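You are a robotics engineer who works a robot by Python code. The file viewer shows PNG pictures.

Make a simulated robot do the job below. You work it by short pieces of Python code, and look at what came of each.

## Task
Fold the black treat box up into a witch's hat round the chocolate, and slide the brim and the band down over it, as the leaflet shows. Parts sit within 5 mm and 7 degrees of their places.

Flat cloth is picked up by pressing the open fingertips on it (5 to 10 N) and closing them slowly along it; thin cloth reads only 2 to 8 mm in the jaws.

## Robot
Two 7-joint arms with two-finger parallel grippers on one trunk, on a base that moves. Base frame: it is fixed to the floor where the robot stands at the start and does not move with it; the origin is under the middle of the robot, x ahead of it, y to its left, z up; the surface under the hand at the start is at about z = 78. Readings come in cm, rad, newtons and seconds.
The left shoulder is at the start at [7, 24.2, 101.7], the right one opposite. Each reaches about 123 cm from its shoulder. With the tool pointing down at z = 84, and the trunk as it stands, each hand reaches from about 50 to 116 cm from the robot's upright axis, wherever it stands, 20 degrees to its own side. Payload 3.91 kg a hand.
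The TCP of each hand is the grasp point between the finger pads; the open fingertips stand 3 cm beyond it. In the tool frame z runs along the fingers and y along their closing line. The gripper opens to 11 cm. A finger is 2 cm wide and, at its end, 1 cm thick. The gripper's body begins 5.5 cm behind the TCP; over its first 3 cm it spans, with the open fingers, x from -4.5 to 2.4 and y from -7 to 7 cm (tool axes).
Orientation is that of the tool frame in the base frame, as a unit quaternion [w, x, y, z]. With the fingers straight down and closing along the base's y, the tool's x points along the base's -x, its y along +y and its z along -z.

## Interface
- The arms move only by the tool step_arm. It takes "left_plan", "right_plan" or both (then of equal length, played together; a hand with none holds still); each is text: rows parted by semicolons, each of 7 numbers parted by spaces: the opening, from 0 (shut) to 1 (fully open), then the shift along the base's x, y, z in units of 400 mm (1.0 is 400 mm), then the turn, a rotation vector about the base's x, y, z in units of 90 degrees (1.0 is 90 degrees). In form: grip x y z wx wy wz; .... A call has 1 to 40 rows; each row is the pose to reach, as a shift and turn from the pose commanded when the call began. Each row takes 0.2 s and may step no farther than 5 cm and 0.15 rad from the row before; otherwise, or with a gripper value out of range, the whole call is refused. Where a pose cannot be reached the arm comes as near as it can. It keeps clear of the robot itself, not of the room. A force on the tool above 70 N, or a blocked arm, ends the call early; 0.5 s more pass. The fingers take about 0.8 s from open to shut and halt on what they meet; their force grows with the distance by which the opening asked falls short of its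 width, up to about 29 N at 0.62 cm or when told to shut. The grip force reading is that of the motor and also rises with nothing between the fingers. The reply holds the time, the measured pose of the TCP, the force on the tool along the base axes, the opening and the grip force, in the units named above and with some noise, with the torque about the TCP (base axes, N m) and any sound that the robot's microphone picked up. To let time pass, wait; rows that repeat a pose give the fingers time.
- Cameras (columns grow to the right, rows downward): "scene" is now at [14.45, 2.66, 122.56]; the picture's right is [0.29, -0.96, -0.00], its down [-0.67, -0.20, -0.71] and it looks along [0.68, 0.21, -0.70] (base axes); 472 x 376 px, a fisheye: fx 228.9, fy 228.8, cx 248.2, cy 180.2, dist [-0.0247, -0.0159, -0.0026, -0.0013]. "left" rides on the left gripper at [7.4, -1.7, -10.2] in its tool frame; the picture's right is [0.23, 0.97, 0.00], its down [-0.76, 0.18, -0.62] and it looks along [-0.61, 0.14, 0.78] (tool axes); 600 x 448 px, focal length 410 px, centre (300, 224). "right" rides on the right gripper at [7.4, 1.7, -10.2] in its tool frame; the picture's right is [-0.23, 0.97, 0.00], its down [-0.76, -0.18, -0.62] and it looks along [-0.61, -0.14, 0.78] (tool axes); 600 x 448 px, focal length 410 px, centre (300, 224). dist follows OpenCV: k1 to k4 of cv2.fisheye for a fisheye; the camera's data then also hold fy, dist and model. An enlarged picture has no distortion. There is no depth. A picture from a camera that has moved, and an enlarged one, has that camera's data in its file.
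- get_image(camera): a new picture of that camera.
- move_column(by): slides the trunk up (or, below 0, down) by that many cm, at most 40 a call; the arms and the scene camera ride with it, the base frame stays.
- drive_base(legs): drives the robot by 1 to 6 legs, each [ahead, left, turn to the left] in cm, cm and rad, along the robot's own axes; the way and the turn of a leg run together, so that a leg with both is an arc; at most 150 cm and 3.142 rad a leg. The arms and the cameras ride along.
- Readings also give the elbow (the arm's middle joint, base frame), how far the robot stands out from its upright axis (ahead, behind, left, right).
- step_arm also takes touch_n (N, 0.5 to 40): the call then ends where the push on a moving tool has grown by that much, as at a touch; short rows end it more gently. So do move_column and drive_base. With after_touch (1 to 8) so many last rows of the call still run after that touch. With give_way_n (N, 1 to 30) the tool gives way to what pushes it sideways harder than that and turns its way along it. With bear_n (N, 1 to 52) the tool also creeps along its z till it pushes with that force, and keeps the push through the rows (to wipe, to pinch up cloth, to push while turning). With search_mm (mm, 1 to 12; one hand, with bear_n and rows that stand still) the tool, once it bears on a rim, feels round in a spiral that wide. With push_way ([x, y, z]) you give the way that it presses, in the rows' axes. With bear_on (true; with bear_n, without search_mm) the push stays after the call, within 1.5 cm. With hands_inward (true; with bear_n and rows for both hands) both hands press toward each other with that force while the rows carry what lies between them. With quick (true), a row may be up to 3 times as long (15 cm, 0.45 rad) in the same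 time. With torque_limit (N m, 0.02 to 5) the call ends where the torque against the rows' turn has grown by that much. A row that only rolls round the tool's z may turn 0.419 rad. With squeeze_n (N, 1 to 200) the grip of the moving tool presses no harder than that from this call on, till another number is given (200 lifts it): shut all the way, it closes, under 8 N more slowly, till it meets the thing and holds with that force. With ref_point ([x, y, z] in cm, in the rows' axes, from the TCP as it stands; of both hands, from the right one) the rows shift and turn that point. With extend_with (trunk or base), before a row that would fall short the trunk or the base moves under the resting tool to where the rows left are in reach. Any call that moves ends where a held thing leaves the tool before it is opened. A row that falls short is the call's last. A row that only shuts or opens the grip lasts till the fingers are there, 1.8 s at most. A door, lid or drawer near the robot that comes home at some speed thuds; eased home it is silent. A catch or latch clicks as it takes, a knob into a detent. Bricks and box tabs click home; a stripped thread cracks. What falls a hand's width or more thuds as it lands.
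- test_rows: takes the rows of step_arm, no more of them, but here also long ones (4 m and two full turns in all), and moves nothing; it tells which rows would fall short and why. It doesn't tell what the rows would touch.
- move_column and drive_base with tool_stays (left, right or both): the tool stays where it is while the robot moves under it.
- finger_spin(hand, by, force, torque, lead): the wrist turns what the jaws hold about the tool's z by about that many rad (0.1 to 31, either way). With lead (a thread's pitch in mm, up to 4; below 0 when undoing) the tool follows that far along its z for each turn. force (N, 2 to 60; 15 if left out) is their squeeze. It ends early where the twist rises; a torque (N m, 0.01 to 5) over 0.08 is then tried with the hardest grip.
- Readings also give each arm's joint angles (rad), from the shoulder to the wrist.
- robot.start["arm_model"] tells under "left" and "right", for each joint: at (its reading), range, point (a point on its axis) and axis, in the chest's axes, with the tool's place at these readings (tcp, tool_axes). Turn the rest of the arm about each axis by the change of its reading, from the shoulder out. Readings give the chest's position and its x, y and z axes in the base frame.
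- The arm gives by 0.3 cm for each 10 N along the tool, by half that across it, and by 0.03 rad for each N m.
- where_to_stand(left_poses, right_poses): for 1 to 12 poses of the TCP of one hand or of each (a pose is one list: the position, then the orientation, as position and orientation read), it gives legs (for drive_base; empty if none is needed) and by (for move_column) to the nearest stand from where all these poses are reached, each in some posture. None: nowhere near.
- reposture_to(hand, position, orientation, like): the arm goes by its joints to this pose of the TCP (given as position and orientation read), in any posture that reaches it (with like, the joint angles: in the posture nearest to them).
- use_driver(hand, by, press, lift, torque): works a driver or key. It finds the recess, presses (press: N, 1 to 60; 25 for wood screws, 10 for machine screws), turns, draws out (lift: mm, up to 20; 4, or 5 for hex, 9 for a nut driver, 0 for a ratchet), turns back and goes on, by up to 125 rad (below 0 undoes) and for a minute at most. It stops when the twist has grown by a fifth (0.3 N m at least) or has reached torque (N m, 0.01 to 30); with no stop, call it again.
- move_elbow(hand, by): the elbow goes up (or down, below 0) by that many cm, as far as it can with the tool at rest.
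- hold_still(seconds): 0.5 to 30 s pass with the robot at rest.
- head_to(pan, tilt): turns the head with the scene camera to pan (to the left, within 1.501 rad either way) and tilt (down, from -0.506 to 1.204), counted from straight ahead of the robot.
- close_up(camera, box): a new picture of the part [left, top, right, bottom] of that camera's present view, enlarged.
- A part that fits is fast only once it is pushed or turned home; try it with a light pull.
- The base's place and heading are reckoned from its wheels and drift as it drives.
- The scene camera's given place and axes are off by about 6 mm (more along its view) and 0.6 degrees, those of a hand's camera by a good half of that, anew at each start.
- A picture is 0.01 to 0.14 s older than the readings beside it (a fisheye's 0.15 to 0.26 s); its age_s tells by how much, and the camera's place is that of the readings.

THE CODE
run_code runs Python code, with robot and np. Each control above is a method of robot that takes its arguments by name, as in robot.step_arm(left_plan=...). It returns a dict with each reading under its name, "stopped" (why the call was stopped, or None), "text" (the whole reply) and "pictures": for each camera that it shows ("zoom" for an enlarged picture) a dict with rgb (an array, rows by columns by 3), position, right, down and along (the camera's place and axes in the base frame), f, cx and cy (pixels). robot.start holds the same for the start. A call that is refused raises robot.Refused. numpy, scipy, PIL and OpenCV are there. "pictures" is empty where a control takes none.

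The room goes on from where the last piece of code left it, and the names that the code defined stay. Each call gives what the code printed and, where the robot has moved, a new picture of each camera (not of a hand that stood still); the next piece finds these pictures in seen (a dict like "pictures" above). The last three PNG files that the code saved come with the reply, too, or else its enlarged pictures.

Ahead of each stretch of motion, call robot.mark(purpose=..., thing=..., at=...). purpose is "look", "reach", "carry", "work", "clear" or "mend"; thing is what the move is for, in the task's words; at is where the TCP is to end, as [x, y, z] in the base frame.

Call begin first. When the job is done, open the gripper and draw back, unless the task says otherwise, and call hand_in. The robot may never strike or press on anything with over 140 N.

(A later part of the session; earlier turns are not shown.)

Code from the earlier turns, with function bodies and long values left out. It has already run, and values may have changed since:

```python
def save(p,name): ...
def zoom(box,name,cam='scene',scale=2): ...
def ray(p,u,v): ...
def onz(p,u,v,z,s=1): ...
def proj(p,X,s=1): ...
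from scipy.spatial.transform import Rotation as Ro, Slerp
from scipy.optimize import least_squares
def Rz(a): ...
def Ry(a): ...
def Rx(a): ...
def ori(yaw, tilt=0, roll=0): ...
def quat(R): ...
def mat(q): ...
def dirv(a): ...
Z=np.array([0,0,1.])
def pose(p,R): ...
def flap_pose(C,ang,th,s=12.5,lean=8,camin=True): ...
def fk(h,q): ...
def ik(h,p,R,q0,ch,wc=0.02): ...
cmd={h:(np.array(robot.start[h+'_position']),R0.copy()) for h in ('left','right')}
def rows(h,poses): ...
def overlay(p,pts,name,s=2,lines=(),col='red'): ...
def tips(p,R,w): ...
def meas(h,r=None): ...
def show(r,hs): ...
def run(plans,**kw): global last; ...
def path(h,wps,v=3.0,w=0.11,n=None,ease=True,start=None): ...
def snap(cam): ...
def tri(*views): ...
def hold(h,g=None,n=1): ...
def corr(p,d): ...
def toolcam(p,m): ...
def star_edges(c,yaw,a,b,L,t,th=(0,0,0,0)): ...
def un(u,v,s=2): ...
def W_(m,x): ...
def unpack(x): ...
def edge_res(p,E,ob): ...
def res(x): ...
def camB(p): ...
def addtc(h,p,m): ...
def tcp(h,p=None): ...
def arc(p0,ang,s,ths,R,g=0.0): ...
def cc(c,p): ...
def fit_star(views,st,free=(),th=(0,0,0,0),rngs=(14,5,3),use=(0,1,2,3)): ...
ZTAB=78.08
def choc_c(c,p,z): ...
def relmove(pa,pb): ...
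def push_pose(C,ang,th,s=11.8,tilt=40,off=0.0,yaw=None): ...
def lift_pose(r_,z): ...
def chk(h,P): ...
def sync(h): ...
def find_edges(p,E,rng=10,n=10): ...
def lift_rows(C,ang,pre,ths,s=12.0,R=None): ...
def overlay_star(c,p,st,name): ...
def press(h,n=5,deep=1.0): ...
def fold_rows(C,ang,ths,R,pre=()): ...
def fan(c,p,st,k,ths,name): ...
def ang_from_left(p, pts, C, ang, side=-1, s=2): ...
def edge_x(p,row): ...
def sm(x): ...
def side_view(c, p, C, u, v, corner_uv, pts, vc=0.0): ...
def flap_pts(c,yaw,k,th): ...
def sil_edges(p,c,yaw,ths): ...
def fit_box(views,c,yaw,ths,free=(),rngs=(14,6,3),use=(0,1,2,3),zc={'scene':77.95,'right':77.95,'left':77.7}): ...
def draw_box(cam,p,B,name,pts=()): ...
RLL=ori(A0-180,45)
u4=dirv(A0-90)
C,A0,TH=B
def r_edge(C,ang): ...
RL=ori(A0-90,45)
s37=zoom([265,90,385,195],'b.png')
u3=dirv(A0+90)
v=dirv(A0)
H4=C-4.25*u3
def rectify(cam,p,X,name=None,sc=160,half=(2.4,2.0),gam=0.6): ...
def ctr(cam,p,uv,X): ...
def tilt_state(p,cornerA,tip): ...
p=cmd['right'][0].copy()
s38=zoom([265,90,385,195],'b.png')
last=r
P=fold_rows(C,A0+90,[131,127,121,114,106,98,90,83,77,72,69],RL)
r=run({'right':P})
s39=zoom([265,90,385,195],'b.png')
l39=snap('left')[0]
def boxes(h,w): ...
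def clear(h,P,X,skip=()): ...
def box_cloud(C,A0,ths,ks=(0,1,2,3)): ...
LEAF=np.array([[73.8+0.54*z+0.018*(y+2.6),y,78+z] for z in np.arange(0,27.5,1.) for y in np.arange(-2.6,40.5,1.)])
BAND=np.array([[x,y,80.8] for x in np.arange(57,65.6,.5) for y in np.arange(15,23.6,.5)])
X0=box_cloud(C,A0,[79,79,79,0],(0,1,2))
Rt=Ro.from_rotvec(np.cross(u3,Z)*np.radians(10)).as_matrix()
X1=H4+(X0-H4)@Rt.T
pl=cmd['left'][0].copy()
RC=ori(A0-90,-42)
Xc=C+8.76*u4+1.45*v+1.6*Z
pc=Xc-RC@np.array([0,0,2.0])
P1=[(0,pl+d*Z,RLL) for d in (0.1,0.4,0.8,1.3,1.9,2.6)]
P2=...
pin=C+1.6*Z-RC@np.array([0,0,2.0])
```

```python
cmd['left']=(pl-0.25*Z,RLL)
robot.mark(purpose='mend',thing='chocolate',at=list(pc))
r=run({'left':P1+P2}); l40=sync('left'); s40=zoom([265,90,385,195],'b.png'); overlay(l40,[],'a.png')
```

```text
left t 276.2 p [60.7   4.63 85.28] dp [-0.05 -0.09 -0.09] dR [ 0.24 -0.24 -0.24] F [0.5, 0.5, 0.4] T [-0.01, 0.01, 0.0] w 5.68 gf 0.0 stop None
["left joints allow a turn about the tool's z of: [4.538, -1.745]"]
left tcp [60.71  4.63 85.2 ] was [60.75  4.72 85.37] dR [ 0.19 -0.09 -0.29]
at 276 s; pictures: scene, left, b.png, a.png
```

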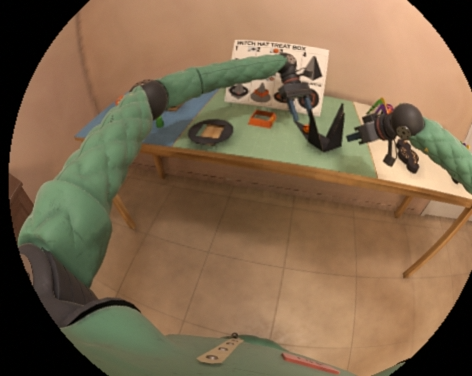

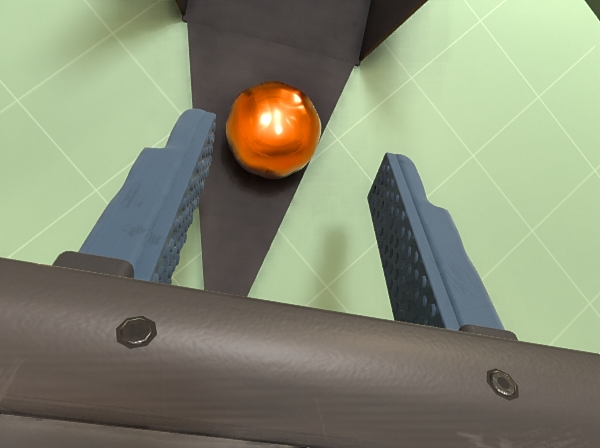

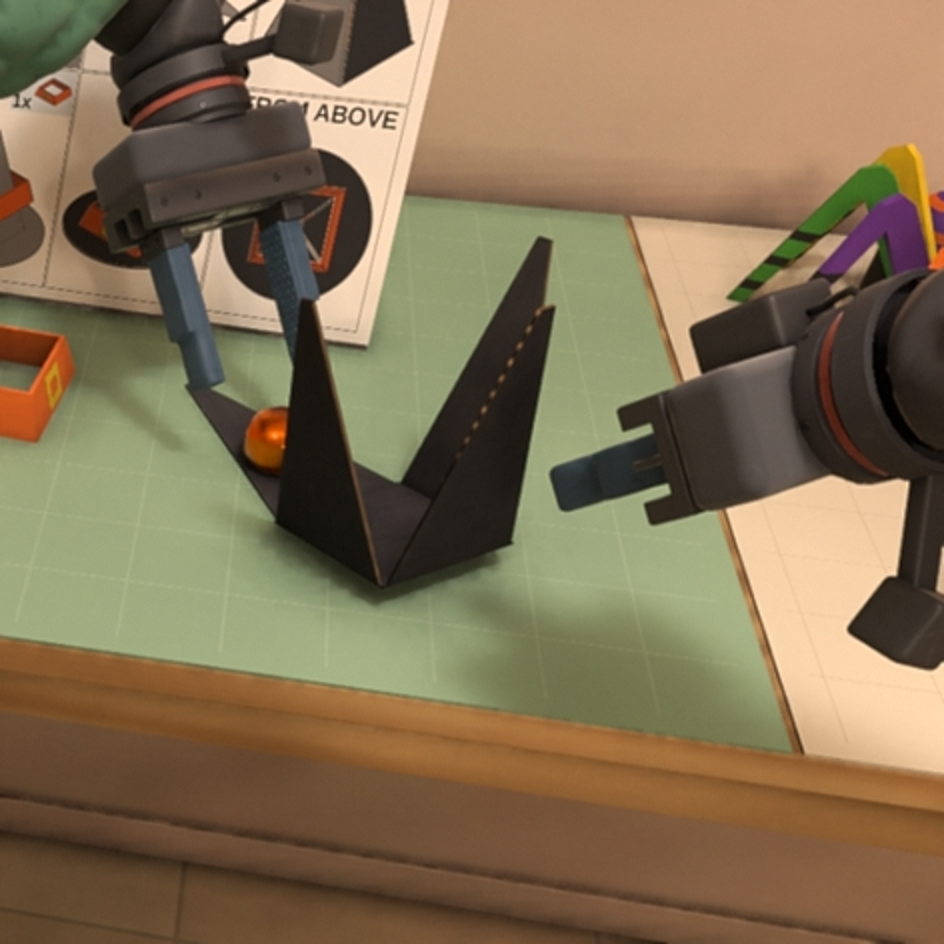

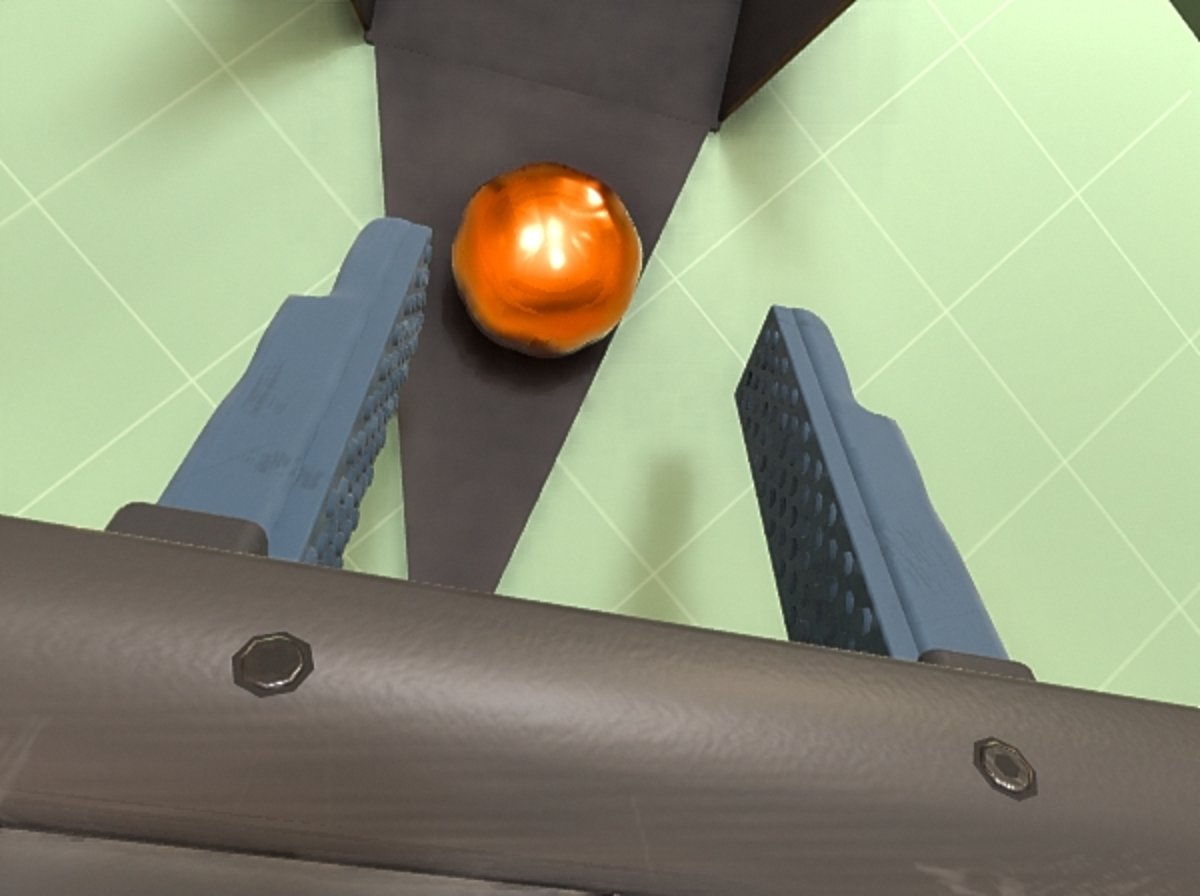

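```python
q=cc('left',l40); Xc=onz(q,547,260,79.4,2); a,b=onz(q,366,42,77.9,2),onz(q,719,131,77.9,2); print(Xc,a,b,np.linalg.norm(a-b),'centre',(a+b)/2-4.25*u4,np.degrees(np.arctan2(*(b-a)[1::-1])))
Xc[2]=ZTAB+1.62; GC=np.array([0,0,2.25]); pc=Xc-RC@GC
r=run({'left':path('left',[(0.5,pc,RC)],v=1.2)}); l41=sync('left')
r=run({'left':hold('left',0.0)},squeeze_n=5); l41=sync('left'); overlay(cc('left',l41),[cmd['left'][0]+RC@GC],'a.png')
```

```text
[58.48  1.42 79.4 ] [58.5  -5.24 77.9 ] [52.75  1.01 77.9 ] 8.498695960927574 centre [52.53 -5.03 77.9 ] 132.6258058628901
left t 277.8 p [59.54  2.41 81.43] dp [-0.04 -0.04  0.06] dR [ 0.37 -0.11  0.24] F [0.1, -0.2, 0.2] T [-0.02, 0.0, -0.02] w 5.68 gf 0.1 stop None
["left joints allow a turn about the tool's z of: [4.538, -1.745]"]
left tcp [59.58  2.45 81.38] was [59.58  2.45 81.37] dR [ 0.27 -0.22  0.29]
left t 279.3 p [59.52  2.48 81.39] dp [-0.06  0.03  0.01] dR [0.31 0.14 0.35] F [1.0, 0.2, 0.8] T [-0.03, -0.01, 0.0] w 3.89 gf 3.4 stop None
["left joints allow a turn about the tool's z of: [4.538, -1.745]"]
left tcp [59.54  2.46 81.4 ] was [59.58  2.45 81.38] dR [0.32 0.04 0.17]
at 279 s; pictures: scene, left, a.png
```

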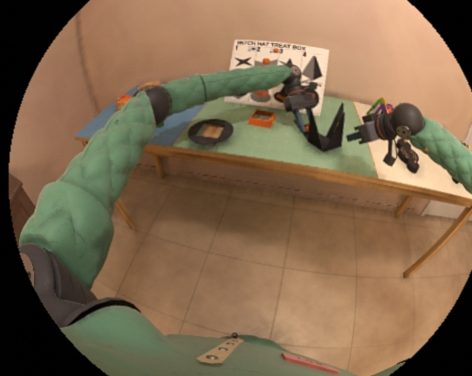

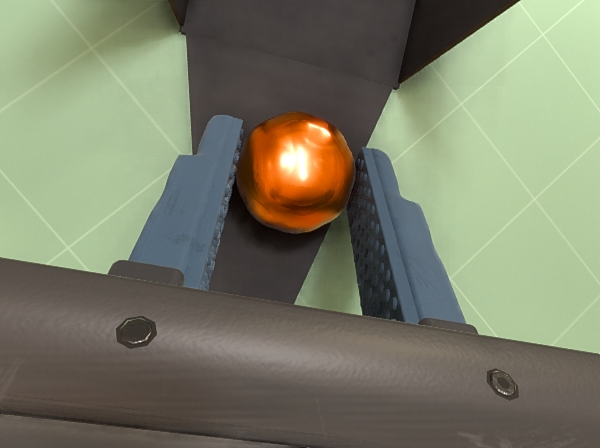

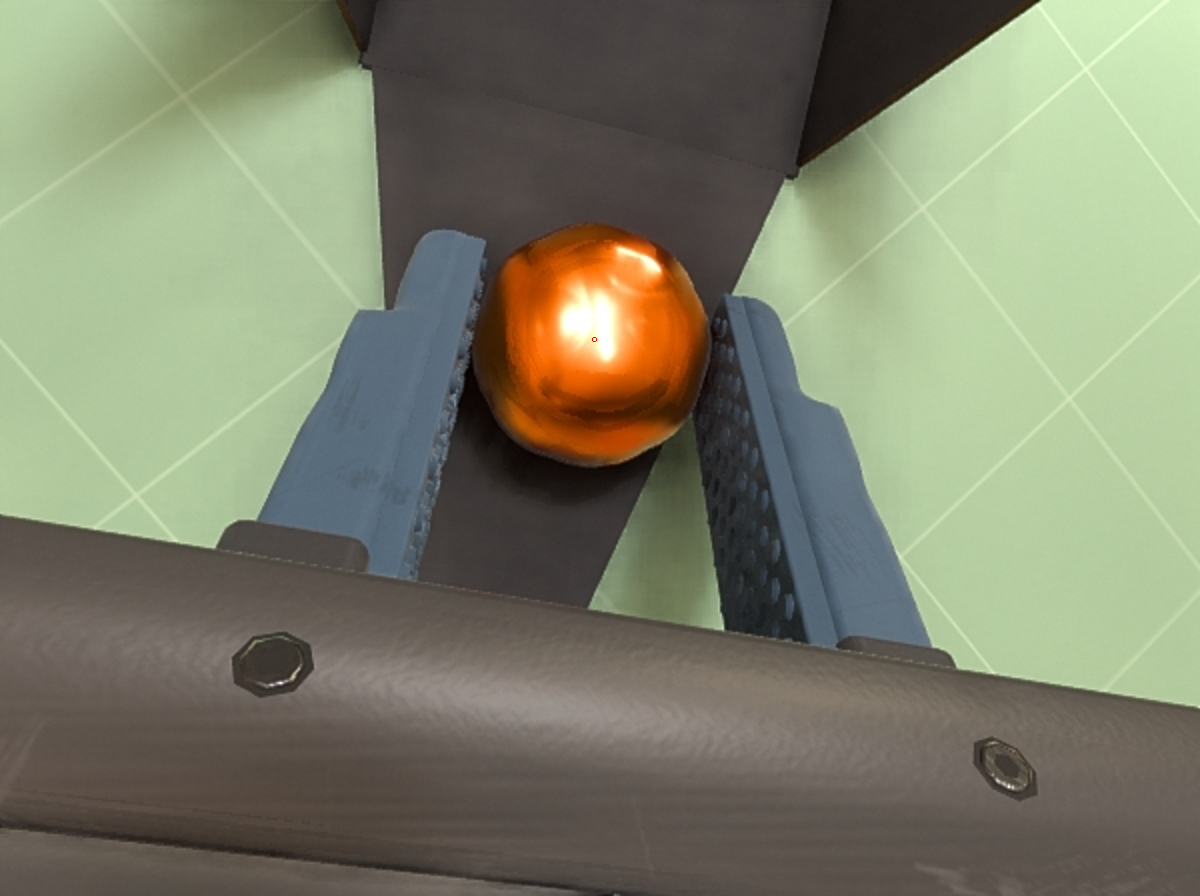

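```python
q=cc('left',l41); Xc=onz(q,592,344,79.4,2); a,b=onz(q,360,66,77.9,2),onz(q,797,179,77.9,2); cen=(a+b)/2-4.25*dirv(42.8); d=cen-Xc; d[2]=0; print(Xc,cen,d)
p=cmd['left'][0].copy(); z_pick=p[2]
P=[(0,p+k*d+z*Z,RC) for k,z in ((0,0.3),(0,0.8),(0.04,1.3),(0.15,1.6),(0.33,1.6),(0.55,1.4),(0.75,1.1),(0.9,0.8),(0.98,0.6),(1,0.5))]
robot.mark(purpose='mend',thing='chocolate',at=list(p+d))
r=run({'left':P}); l42=sync('left'); overlay(cc('left',l42),[cen+1.5*Z],'a.png'); s42=zoom([265,90,385,195],'b.png')
```

```text
[58.46  1.46 79.4 ] [52.56 -4.96 77.9 ] [-5.89 -6.41  0.  ]
left t 281.6 p [53.69 -3.9  81.86] dp [ 0.04  0.05 -0.04] dR [-0.13 -0.03  0.4 ] F [0.4, -0.5, -0.8] T [0.0, 0.0, -0.01] w 3.81 gf 5.5 stop None
["left joints allow a turn about the tool's z of: [4.712, -1.745]"]
left tcp [53.66 -3.93 81.8 ] was [53.65 -3.95 81.9 ] dR [-0.08  0.08  0.23]
at 282 s; pictures: scene, left, a.png, b.png
```

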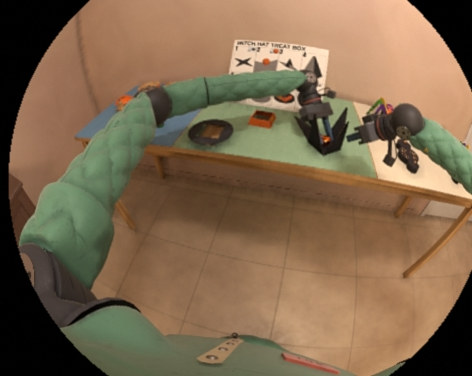

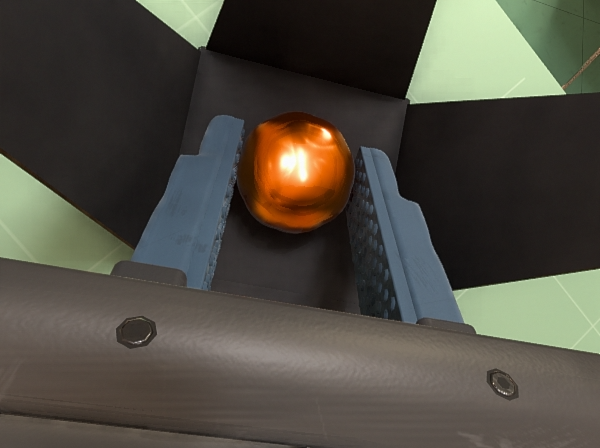

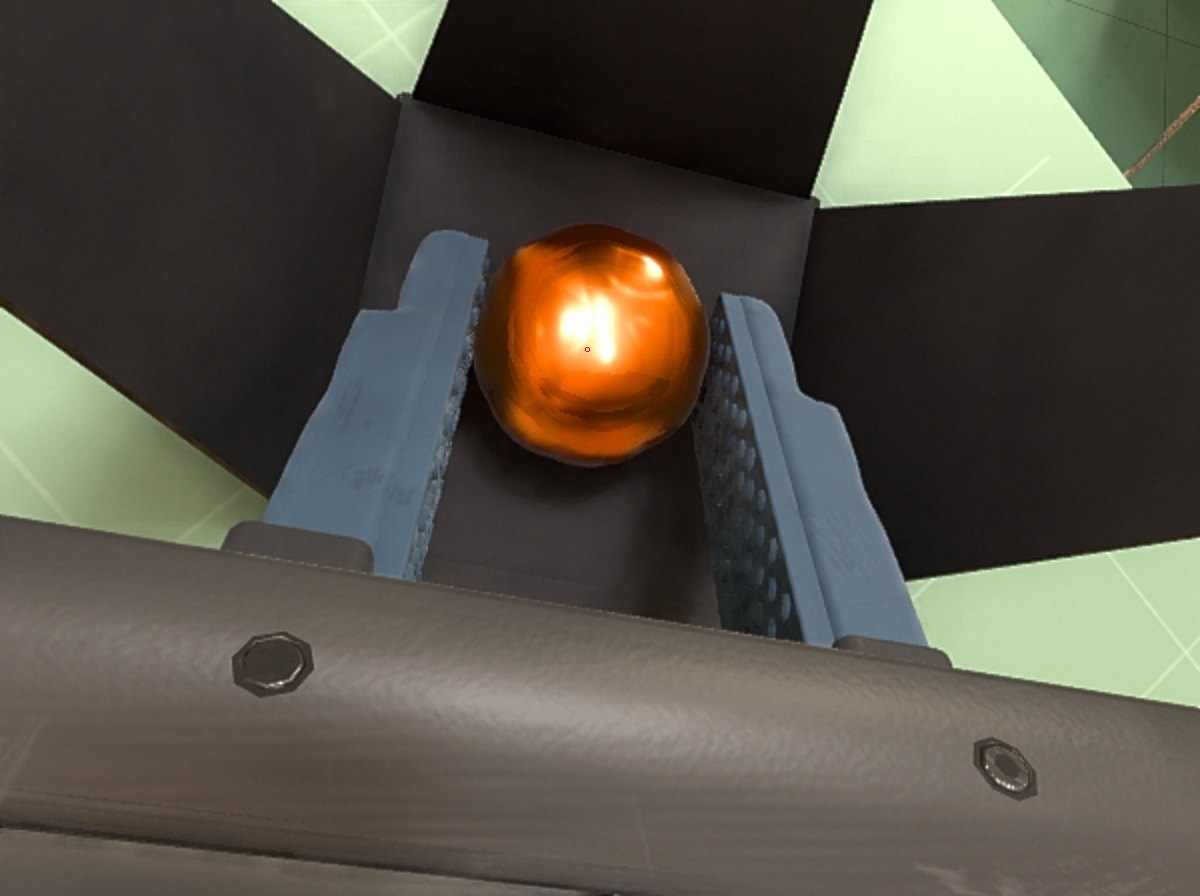

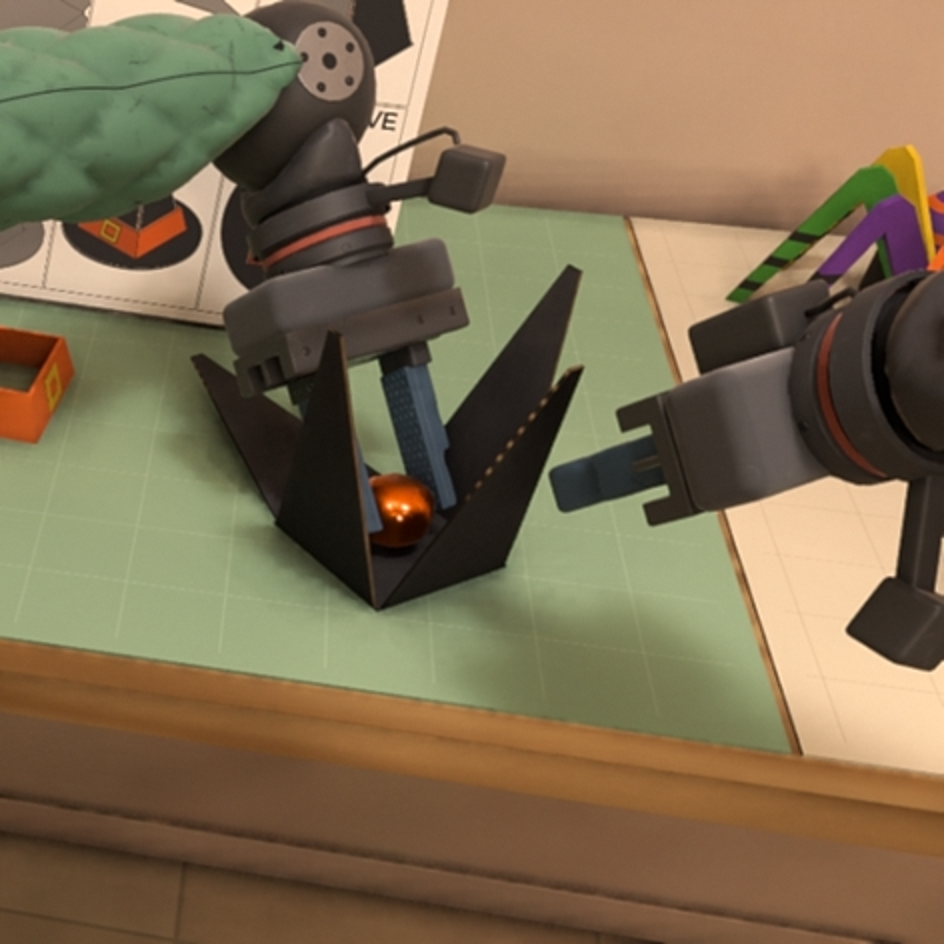

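```python
q=cc('left',l42); p=cmd['left'][0].copy(); Xc=onz(q,592,344,79.4+p[2]-z_pick,2); a,b=onz(q,400,92,77.9,2),onz(q,820,198,77.9,2); cen=(a+b)/2+np.linalg.norm(a-b)/2*dirv(42.8); d=cen-Xc; d[2]=0; print(np.linalg.norm(a-b),Xc,cen,d)
r=run({'left':[(0,np.r_[(p+d)[:2],z],RC) for z in (z_pick+0.2,z_pick+0.05,z_pick-0.1)]},touch_n=2.5); sync('left')
p=cmd['left'][0].copy()
robot.mark(purpose='clear',thing='chocolate',at=list(p+9*u4+4.2*Z))
r=run({'left':hold('left',0.43)})
l43=snap('left')[0]; overlay(l43,[],'a.png')
r=run({'left':path('left',[(0.43,p+3.5*u4+2.2*Z,RC),(0.2,p+9*u4+4.2*Z,ori(A0-90,-36))],v=1.6)}); l44=sync('left')
s44=zoom([265,90,385,195],'b.png')
B=fit_box([('scene',s44)],C,A0,[79,79.5,79,12],free=(0,1,2,3),rngs=(8,4,3)); draw_box('scene',s44,B,'b.png')
```

```text
8.519751258771384 [52.53 -4.96 79.8 ] [52.48 -5.03 77.9 ] [-0.05 -0.07  0.  ]
left t 282.5 p [53.68 -4.   81.4 ] dp [ 0.07 -0.    0.1 ] dR [-0.13 -0.03  0.4 ] F [0.9, 0.0, -0.1] T [0.02, 0.01, -0.01] w 3.81 gf 4.6 stop None
["left joints allow a turn about the tool's z of: [4.712, -1.745]"]
left tcp [53.6  -3.99 81.36] was [53.61 -4.   81.3 ] dR [-0.06 -0.    0.27]
left t 283.3 p [53.66 -3.91 81.35] dp [ 0.06  0.08 -0.01] dR [-0.07  0.11  0.35] F [-0.3, -0.4, -0.1] T [0.0, 0.02, 0.01] w 4.72 gf 0.0 stop None
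["left joints allow a turn about the tool's z of: [4.712, -1.745]"]
left t 285.6 p [60.1   2.22 85.52] dp [-0.06  0.05 -0.04] dR [ 0.23 -0.17  0.25] F [-0.7, 0.2, 0.2] T [0.05, 0.01, 0.01] w 2.62 gf 0.1 stop None
["left joints allow a turn about the tool's z of: [4.538, -1.571]"]
left tcp [60.16  2.25 85.42] was [60.16  2.17 85.56] dR [ 0.3  -0.01  0.16]
fit [ 52.53  -4.84 132.76  78.2   78.43  78.82   8.22] [98] rms 0.108
at 286 s; pictures: scene, left, a.png, b.png
```

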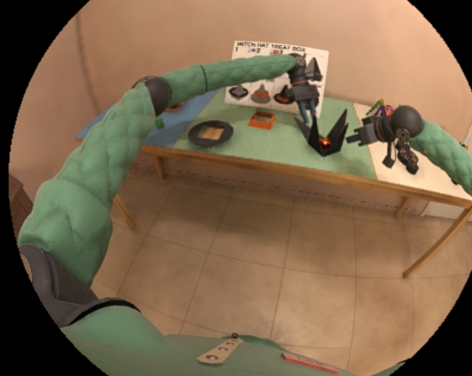

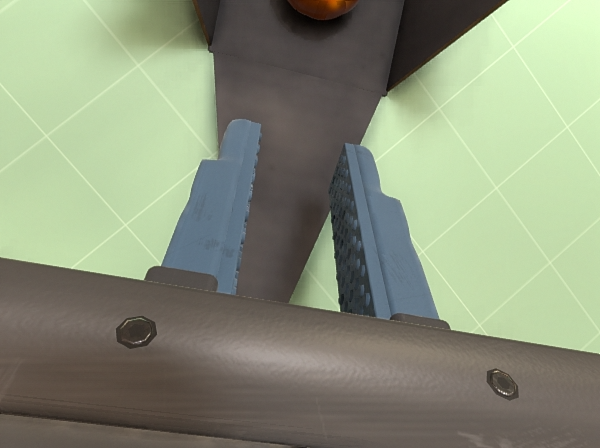

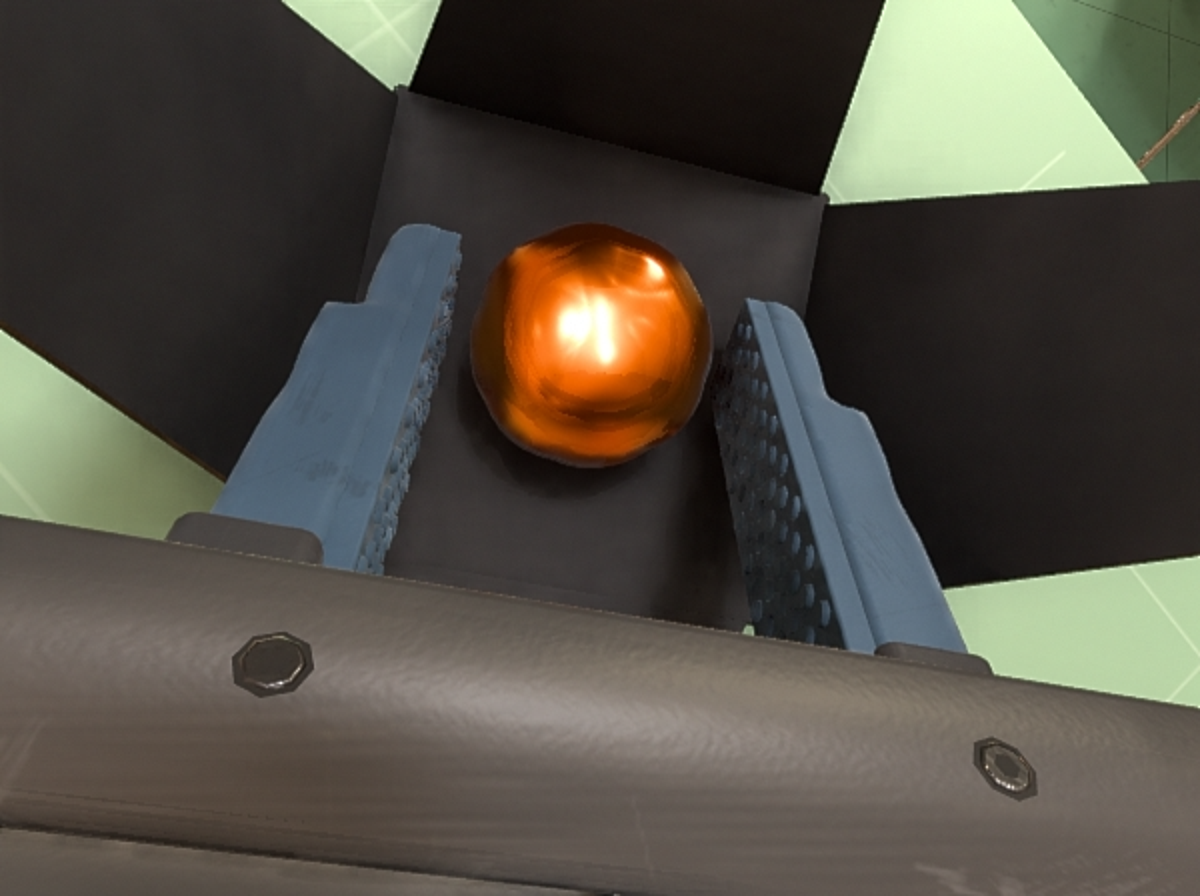

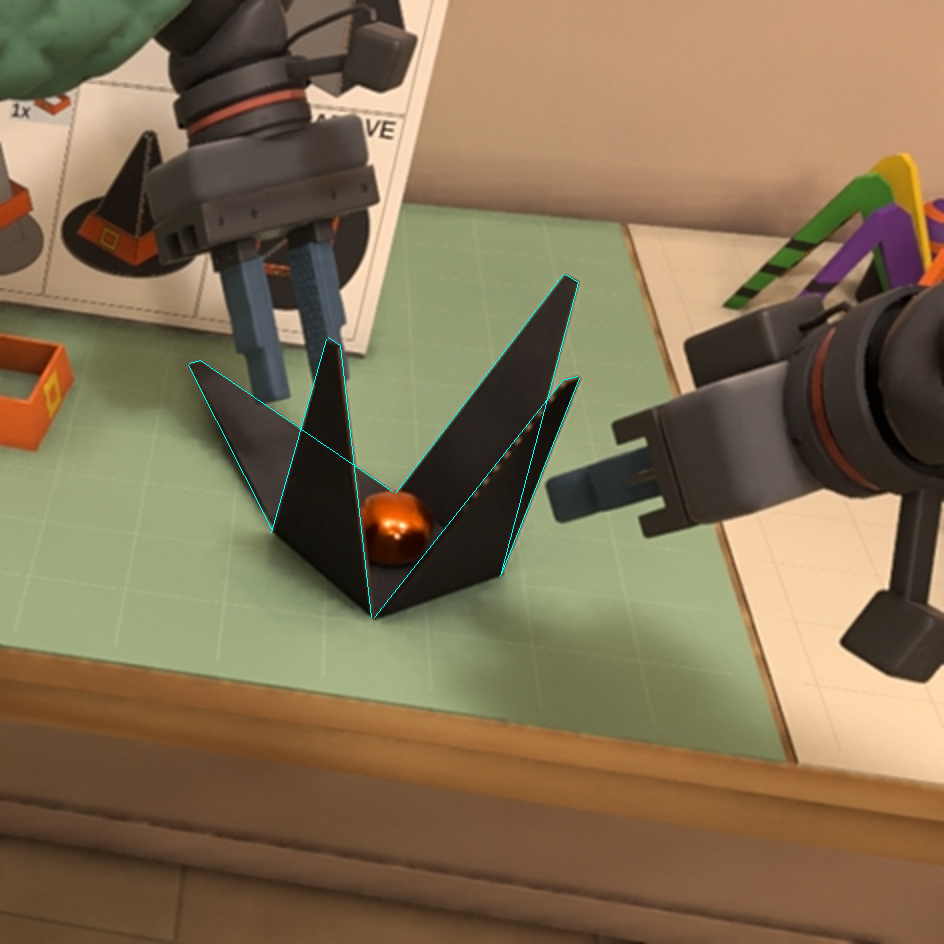

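```python
C=np.array([52.52,-4.92,ZTAB]); A0=132.8; TH=[78.5,79,79,8.3]; u1=dirv(A0+180); u3=dirv(A0+90); u4=-u3
XB=box_cloud(C,A0,TH)
lean=Ro.from_rotvec(np.cross(Z,u1)*np.radians(10)).as_matrix(); RP1=lean@ori(A0+90,-45); e1=lean@Z
pp=C+4.25*u1+11.0*e1-RP1@np.array([0,0,1.4]); sync('right'); p=cmd['right'][0].copy(); zt=RP1[:,2]
def rollz(R,a): return R@Rz(a)
Rm=rollz(RL,90)
PR=path('right',[(0.1,p+3*u1+1.5*Z+0.5*u3,Rm),(0.27,pp+5.2*u3+1.5*Z,RP1)],w=0.135,v=2)
PR2=path('right',[(0.27,pp,RP1)],v=1.4,start=PR[-1])
print(len(PR),chk('right',PR+PR2)); print(clear('right',PR+PR2,XB))
C5=np.array([51.9,-5.0,ZTAB]); A5=A0+45
RP5=Rz(45)@RP1; pp5=C5+Rz(45)@(pp-C)
print(robot.test_rows(right_plan=rows('right',PR+PR2+[(0,pp5,RP5)]))['text'])
KU=np.array([1.,0,3]); RF=ori(A5-90,-45)
def fold4(C,ang,ths,pre=()):
    u=dirv(ang); q=list(pre)
    for t in ths:
        s=np.interp(t,[20,50,95],[11.9,11.0,8.5]); q.append((4.2+s*np.cos(np.radians(t)),s*np.sin(np.radians(t))))
    return [(0,C+u*a+Z*b-RF@KU,RF) for a,b in q]
PF=fold4(C5,A5-90,[20,50,80,100,120,132],pre=[(19,1.65)])
def hand_cloud(h,g,p,R):
    X=[]
    for lo,hi in boxes(h,g*11).values():
        X+=[[x,y,z] for x in np.linspace(lo[0],hi[0],5) for y in np.linspace(lo[1],hi[1],9) for z in np.linspace(lo[2],hi[2],5)]
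    return p+np.array(X)@R.T
print(clear('left',PF,hand_cloud('right',0,pp5,RP5))); print(clear('left',PF,np.vstack([LEAF,BAND,box_cloud(C5,A5,TH,(0,1,2))])))
print(robot.test_rows(left_plan=rows('left',PF))['text'])
```

```text
right tcp [ 44.78 -12.36  88.9 ] was [ 44.76 -12.31  88.89] dR [ 0.31  0.09 -0.41]
27 (np.float64(1.29), 0.13)
1.8tip+1 1.8tip+1 1.9tip+1 1.9tip+1 2.0tip+1 1.9tip+1 2.0tip+1 2.1tip+1 2.2tip+1 2.3tip+1 2.1tip+1 2.0tip+1 1.9tip+1 1.9tip+1 2.1tip+1 2.3tip+1 2.4tip+1 2.2tip-1 2.0tip-1 1.7tip-1 1.4tip-1 1.4tip-1 1.8tip-1 1.9tip-1 2.1tip-1 2.3fin-1 2.4fin-1 2.1tip+1 1.4tip+1 1.1tip+1 1.1tip+1 1.2fin+1 1.2fin+1
right hand would fall short: row 26, 27, 28, 29, 30, 31, 32, 33, 34 (row 26: joint 3, 7 at its end (1 is at the shoulder); short by 0.3 cm and 2.409 rad; another posture of the arm reaches the last pose; with extend_with the robot looks for a place from which the rows are in reach)
19.8tip-1 15.6tip-1 10.5tip-1 5.9tip-1 4.4fin-1 3.5fin-1 3.1rail
2.5rail 3.6fin-1 8.7fin-1 6.3tip-1 4.8tip-1 4.3fin-1 2.9rail
every row is in reach
at 286 s; pictures: scene
```

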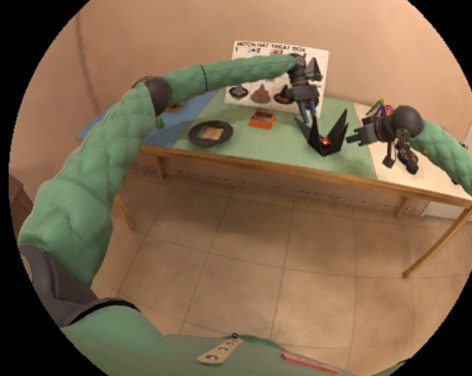

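```python
def rows(h,poses):
    p0,Rr=cmd[h]; out=[]; prev=np.zeros(3)
    for g,p,R in poses:
        w=Ro.from_matrix(R@Rr.T).as_rotvec(); n=np.linalg.norm(w)
        if n>1e-6:
            w2=w*(n-2*np.pi)/n
            if np.linalg.norm(w2-prev)<np.linalg.norm(w-prev): w=w2
        prev=w; d=(np.array(p)-p0)/40
        out.append(' '.join('%.5f'%x for x in [g,*d,*(w/(np.pi/2))]))
    return '; '.join(out)
t=robot.test_rows(right_plan=rows('right',PR+PR2+[(0,pp5,RP5)]))['text']; print(t)
if 'every row' in t:
    robot.mark(purpose='reach',thing='standing flap of the treat box',at=list(pp))
    r=run({'right':PR}); h45=sync('right'); draw_box('right',h45,(C,A0,TH),'a.png',pts=[pp+RP1@np.array([0,0,1.4])])
    print(last['right_joint angles'],last['right_elbow'])
```

```text
every row is in reach
right t 291.6 p [ 52.25 -13.64  91.33] dp [-0.03  0.13 -0.06] dR [ 0.23  0.51 -0.41] F [-0.4, -0.4, 0.4] T [0.03, -0.01, 0.0] w 2.98 gf 0.0 stop None
["right joints allow a turn about the tool's z of: [3.142, -3.316]"]
right tcp [ 52.23 -13.63  91.33] was [ 52.28 -13.77  91.39] dR [ 0.24  0.57 -0.4 ]
[1.166, 0.841, -0.986, 1.957, -1.803, 1.121, 0.349] [14.77, -62.55, 88.96]
at 292 s; pictures: scene, right, left, a.png
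```

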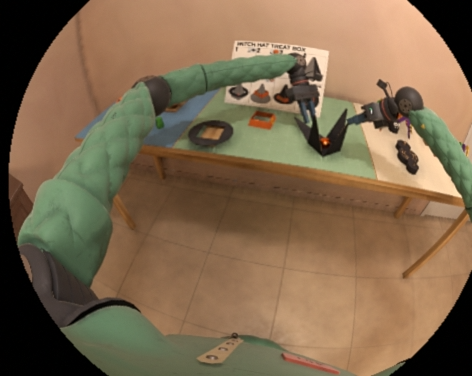

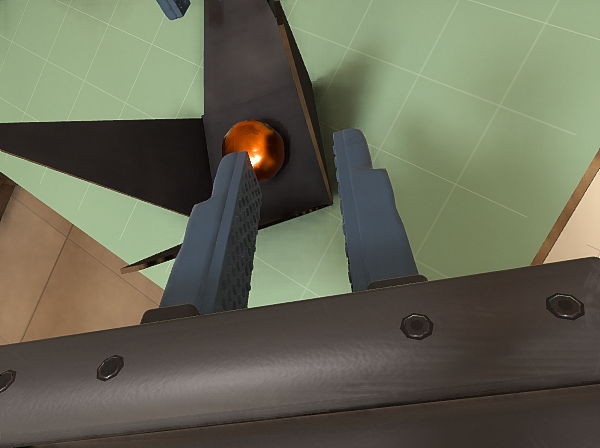

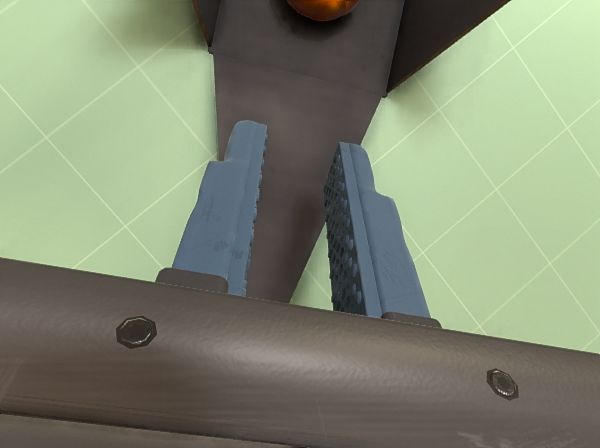

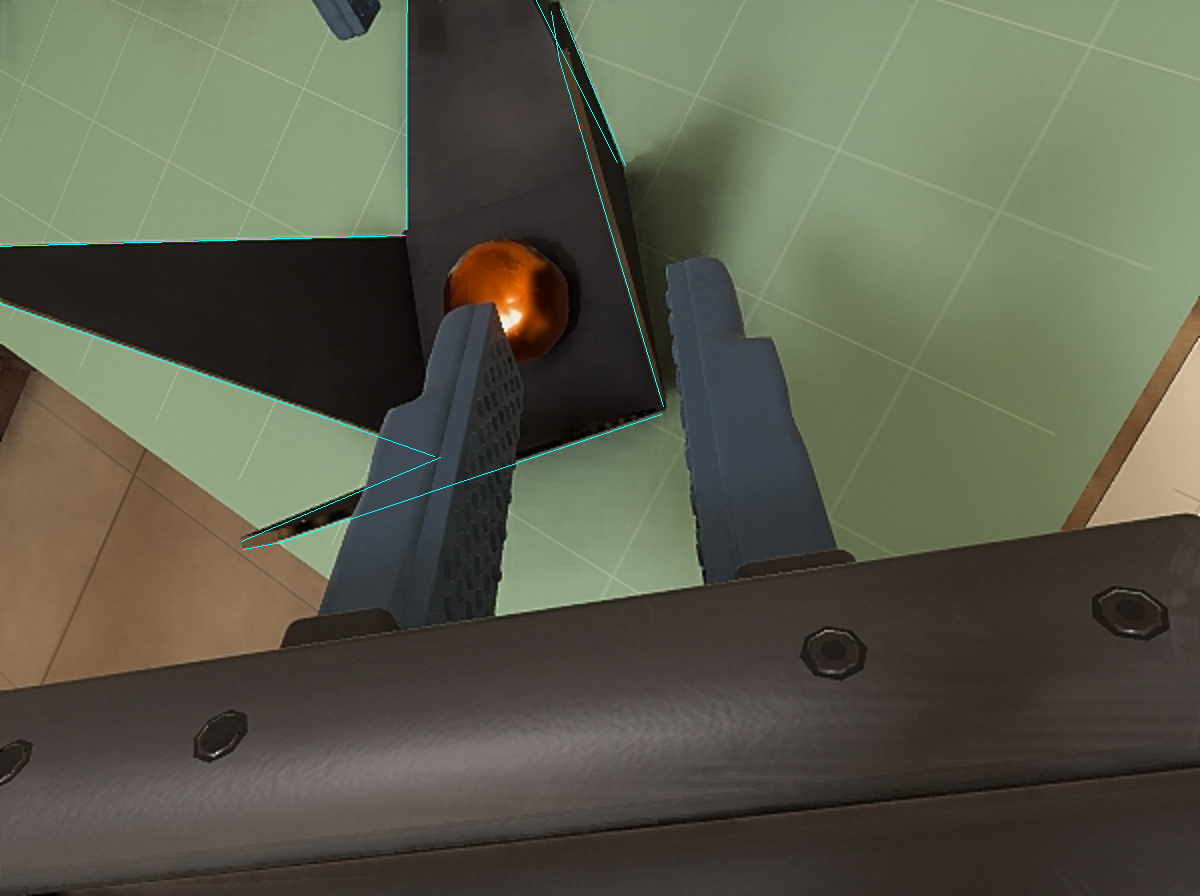

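```python
r=run({'right':path('right',[(0.2,pp,RP1)],v=1.4)}); sync('right')
r=run({'right':[(0.1,pp,RP1),(0.0,pp,RP1)]},squeeze_n=20); sync('right'); sync('left')
p0=cmd['right'][0].copy(); rel=p0-C; k0=cmd['left'][0]+cmd['left'][1]@KU-C
PR=[];PL=[];N=14
for i in range(1,N+1):
    s=sm(i/N); c=C+(C5-C)*s; a=45*s
    PR.append((0,c+Rz(a)@rel+0.15*Z*min(1,i/2,(N-i)/2),Rz(a)@RP1))
    R=ori(A0-90+a,-36-9*s*s); rr=k0@u4+(19.4-k0@u4)*sm((i-2)/(N-2)); zz=k0[2]+(4.6-k0[2])*s*s
    PL.append((0,c+rr*dirv(A0-90+a)+zz*Z-R@KU,R))
print(chk('right',PR),chk('left',PL)); print(clear('left',PL,np.vstack([LEAF,BAND])))
print([clear('left',[l],hand_cloud('right',*q)) for l,q in zip(PL,PR)])
robot.mark(purpose='work',thing='treat box, turned by its flap',at=list(PR[-1][1]))
r=run({'left':PL,'right':PR}); l46=sync('left'); h46=sync('right'); print(last['right_elbow'])
s46=zoom([265,90,385,195],'b.png')
B=fit_box([('scene',s46),('right',h46)],C5,A5,[78.5,79,80,8.3],free=(0,1,3),rngs=(10,5,3)); draw_box('scene',s46,B,'b.png'); draw_box('left',l46,B,'a.png')
```

```text
right t 293.6 p [ 56.15 -10.61  89.86] dp [ 0.05 -0.37 -0.03] dR [-0.02  0.23 -0.17] F [0.4, 0.8, 0.8] T [0.01, 0.01, -0.01] w 2.12 gf 0.0 stop None
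["right joints allow a turn about the tool's z of: [2.793, -3.316]"]
right tcp [ 56.12 -10.57  89.86] was [ 56.1  -10.24  89.89] dR [-0.03  0.22 -0.22]
right t 295.1 p [ 56.29 -10.21  89.96] dp [0.19 0.03 0.07] dR [ 0.28  0.46 -0.14] F [0.4, -0.7, 0.6] T [0.0, -0.02, 0.04] w 0.14 gf 17.3 stop None
["right joints allow a turn about the tool's z of: [3.316, -3.316]"]
right tcp [ 56.18 -10.13  89.93] was [ 56.1  -10.24  89.89] dR [ 0.23  0.37 -0.22]
left tcp [60.14  2.22 85.4 ] was [60.16  2.25 85.42] dR [0.34 0.02 0.15]
(np.float64(0.49), 0.084) (np.float64(2.03), 0.086)
7.5wrist 7.9wrist 8.4wrist 8.0rail 7.6rail 7.4rail 6.2fin+1 4.8fin+1 3.7fin+1 2.6tip-1 2.0tip-1 2.5tip-1 3.1tip-1 3.3tip-1
['8.7fin-1', '8.7fin-1', '8.9fin-1', '9.5fin-1', '10.2tip-1', '11.2tip-1', '12.3tip-1', '13.6tip-1', '14.9tip-1', '16.1tip-1', '17.2tip-1', '18.1tip-1', '18.7tip-1', '18.9tip-1']
left t 299.1 p [52.78 17.28 84.09] dp [ 0.03  0.07 -0.  ] dR [ 0.07 -0.06 -0.06] F [-0.1, -0.4, -0.7] T [0.0, 0.02, 0.0] w 0.0 gf 3.9 stop None
right t 299.1 p [58.22 -6.14 89.98] dp [ 0.05 -0.05  0.05] dR [-0.23  0.68 -0.22] F [-0.2, 0.5, 0.4] T [-0.01, 0.05, -0.02] w 0.15 gf 17.7 stop None
["left joints allow a turn about the tool's z of: [5.236, -1.222]", "right joints allow a turn about the tool's z of: [4.363, -2.269]"]
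left tcp [52.8  17.28 84.05] was [52.75 17.21 84.09] dR [ 0.09 -0.   -0.08]
right tcp [58.14 -6.07 89.97] was [58.17 -6.09 89.93] dR [-0.2   0.61 -0.38]
[23.35, -50.4, 87.14]
fit [ 51.84  -4.83 177.78  80.14  78.25   8.13] [109, 45] rms 0.082
at 299 s; pictures: scene, right, left, b.png, a.png
```

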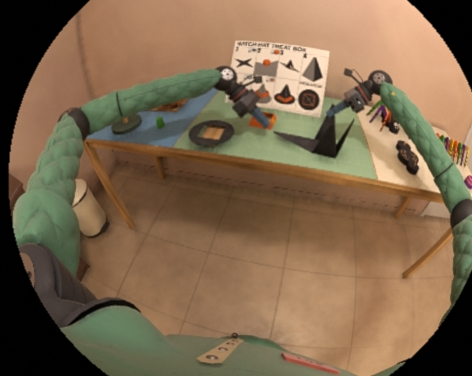

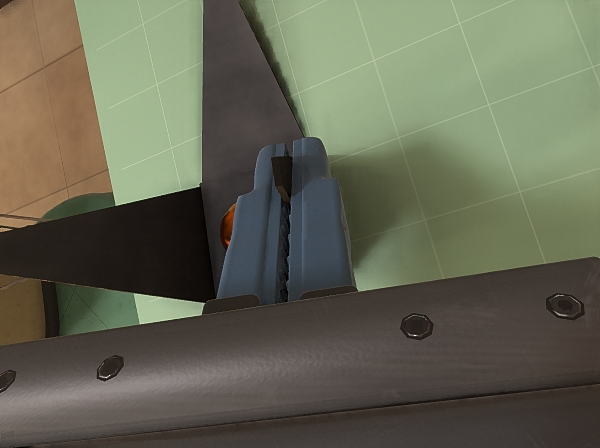

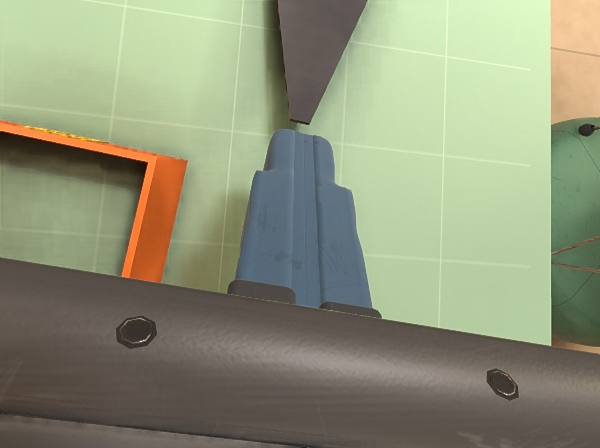

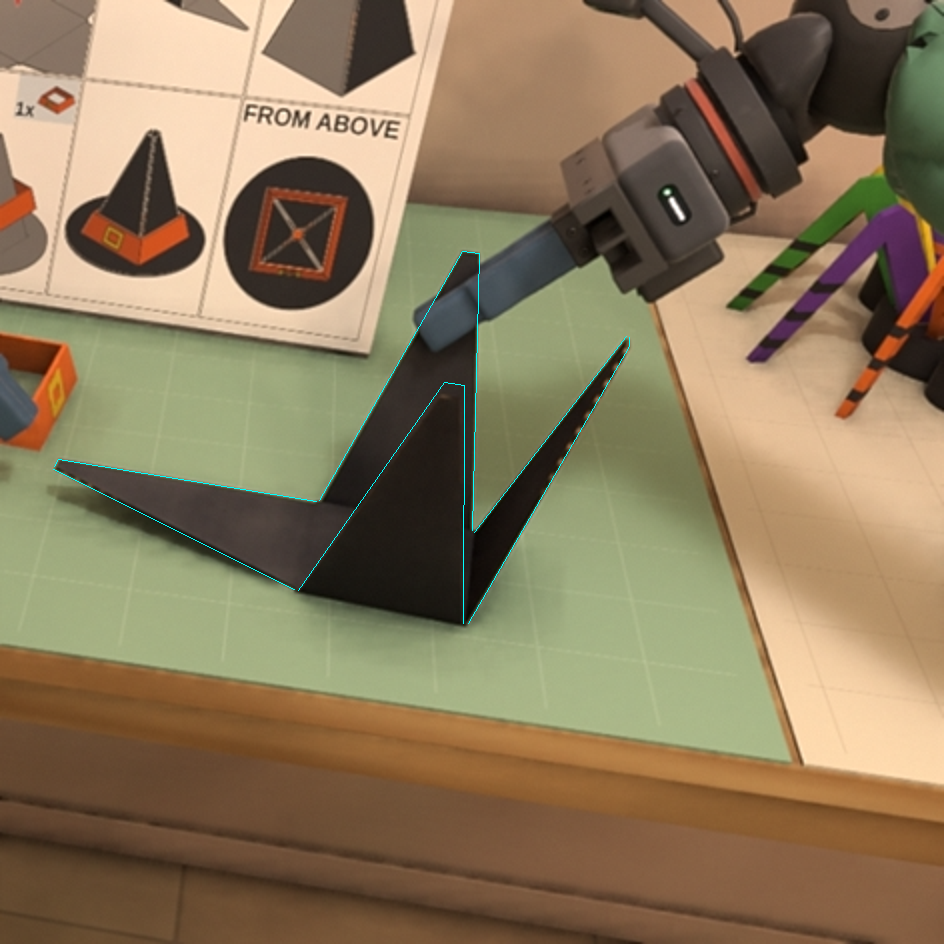

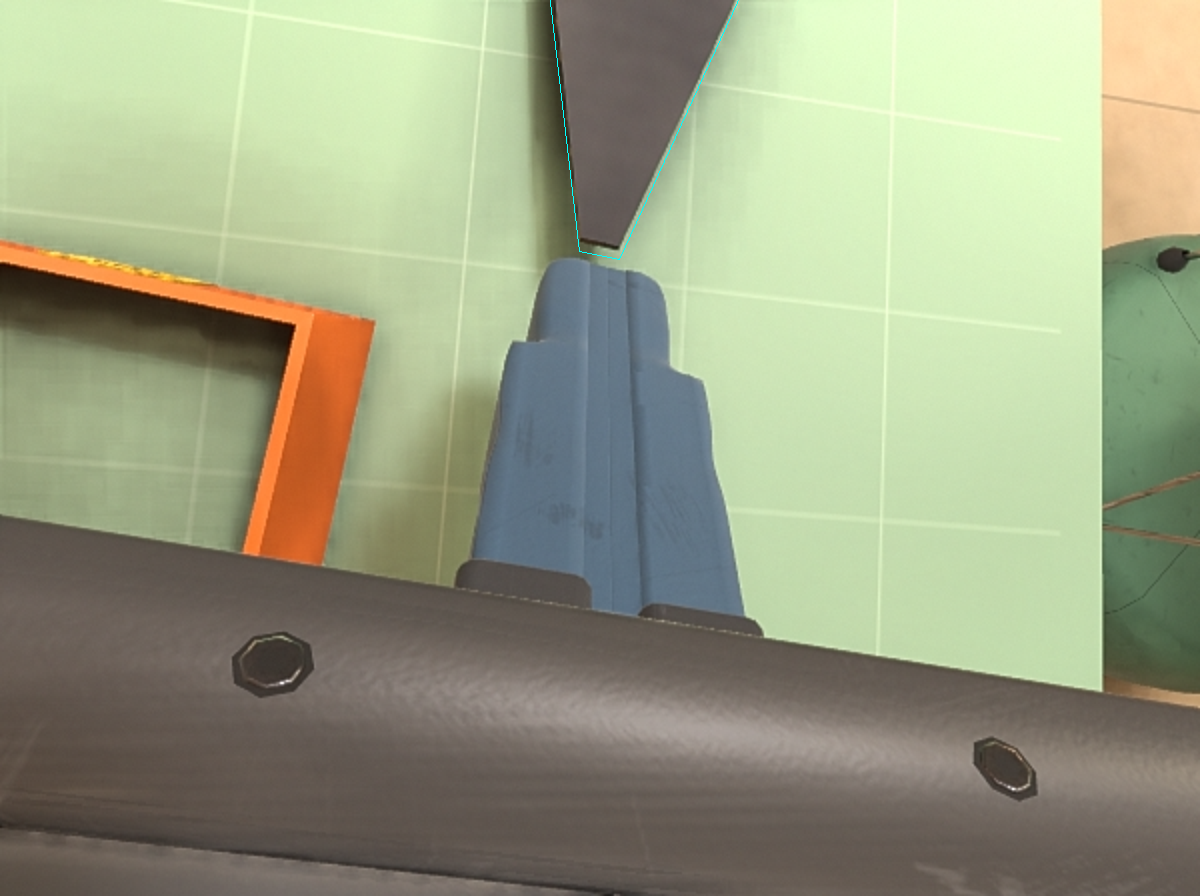

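```python
C,A0,_=B; u4=dirv(A0-90)
robot.mark(purpose='reach',thing='fourth flap of the treat box',at=list(fold4(C,A0-90,[],[(18.5,1.5)])[0][1]))
r=run({'left':fold4(C,A0-90,[],[(19.35,4.0),(19.2,3.0),(19.0,2.1),(18.85,1.7),(18.7,1.53)])}); sync('left')
k=cmd['left'][0]+RF@KU-C; print(k@u4,k[2]); zoom([258,122,288,146],'a.png')
if k[2]<1.72:
    robot.mark(purpose='work',thing='fourth flap of the treat box',at=list(fold4(C,A0-90,[132])[0][1]))
    r=run({'left':fold4(C,A0-90,[17,24,32,40,46,50],[(18.2,1.53),(17.7,1.58),(17.2,1.9),(16.6,2.6)])}); sync('left')
s47=zoom([265,90,385,195],'b.png')
```

```text
left t 300.5 p [52.74 16.58 81.09] dp [ 0.07 -0.11  0.07] dR [ 0.07 -0.06 -0.06] F [0.2, -0.1, -0.5] T [-0.02, -0.01, -0.02] w 0.0 gf 3.5 stop None
["left joints allow a turn about the tool's z of: [5.236, -1.222]"]
left tcp [52.7  16.65 81.11] was [52.67 16.69 81.02] dR [ 0.13 -0.01 -0.05]
18.66050824661518 1.6192603595221442
left t 303.0 p [52.59  9.22 88.03] dp [ 0.2  -0.04  0.11] dR [ 0.18  0.13 -0.22] F [0.4, 0.7, 0.1] T [0.0, -0.01, 0.0] w 0.0 gf 3.8 stop None
["left joints allow a turn about the tool's z of: [5.411, -1.222]"]
left tcp [52.53  9.19 87.94] was [52.39  9.26 87.92] dR [ 0.17  0.11 -0.1 ]
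at 303 s; pictures: scene, left, a.png, b.png
```

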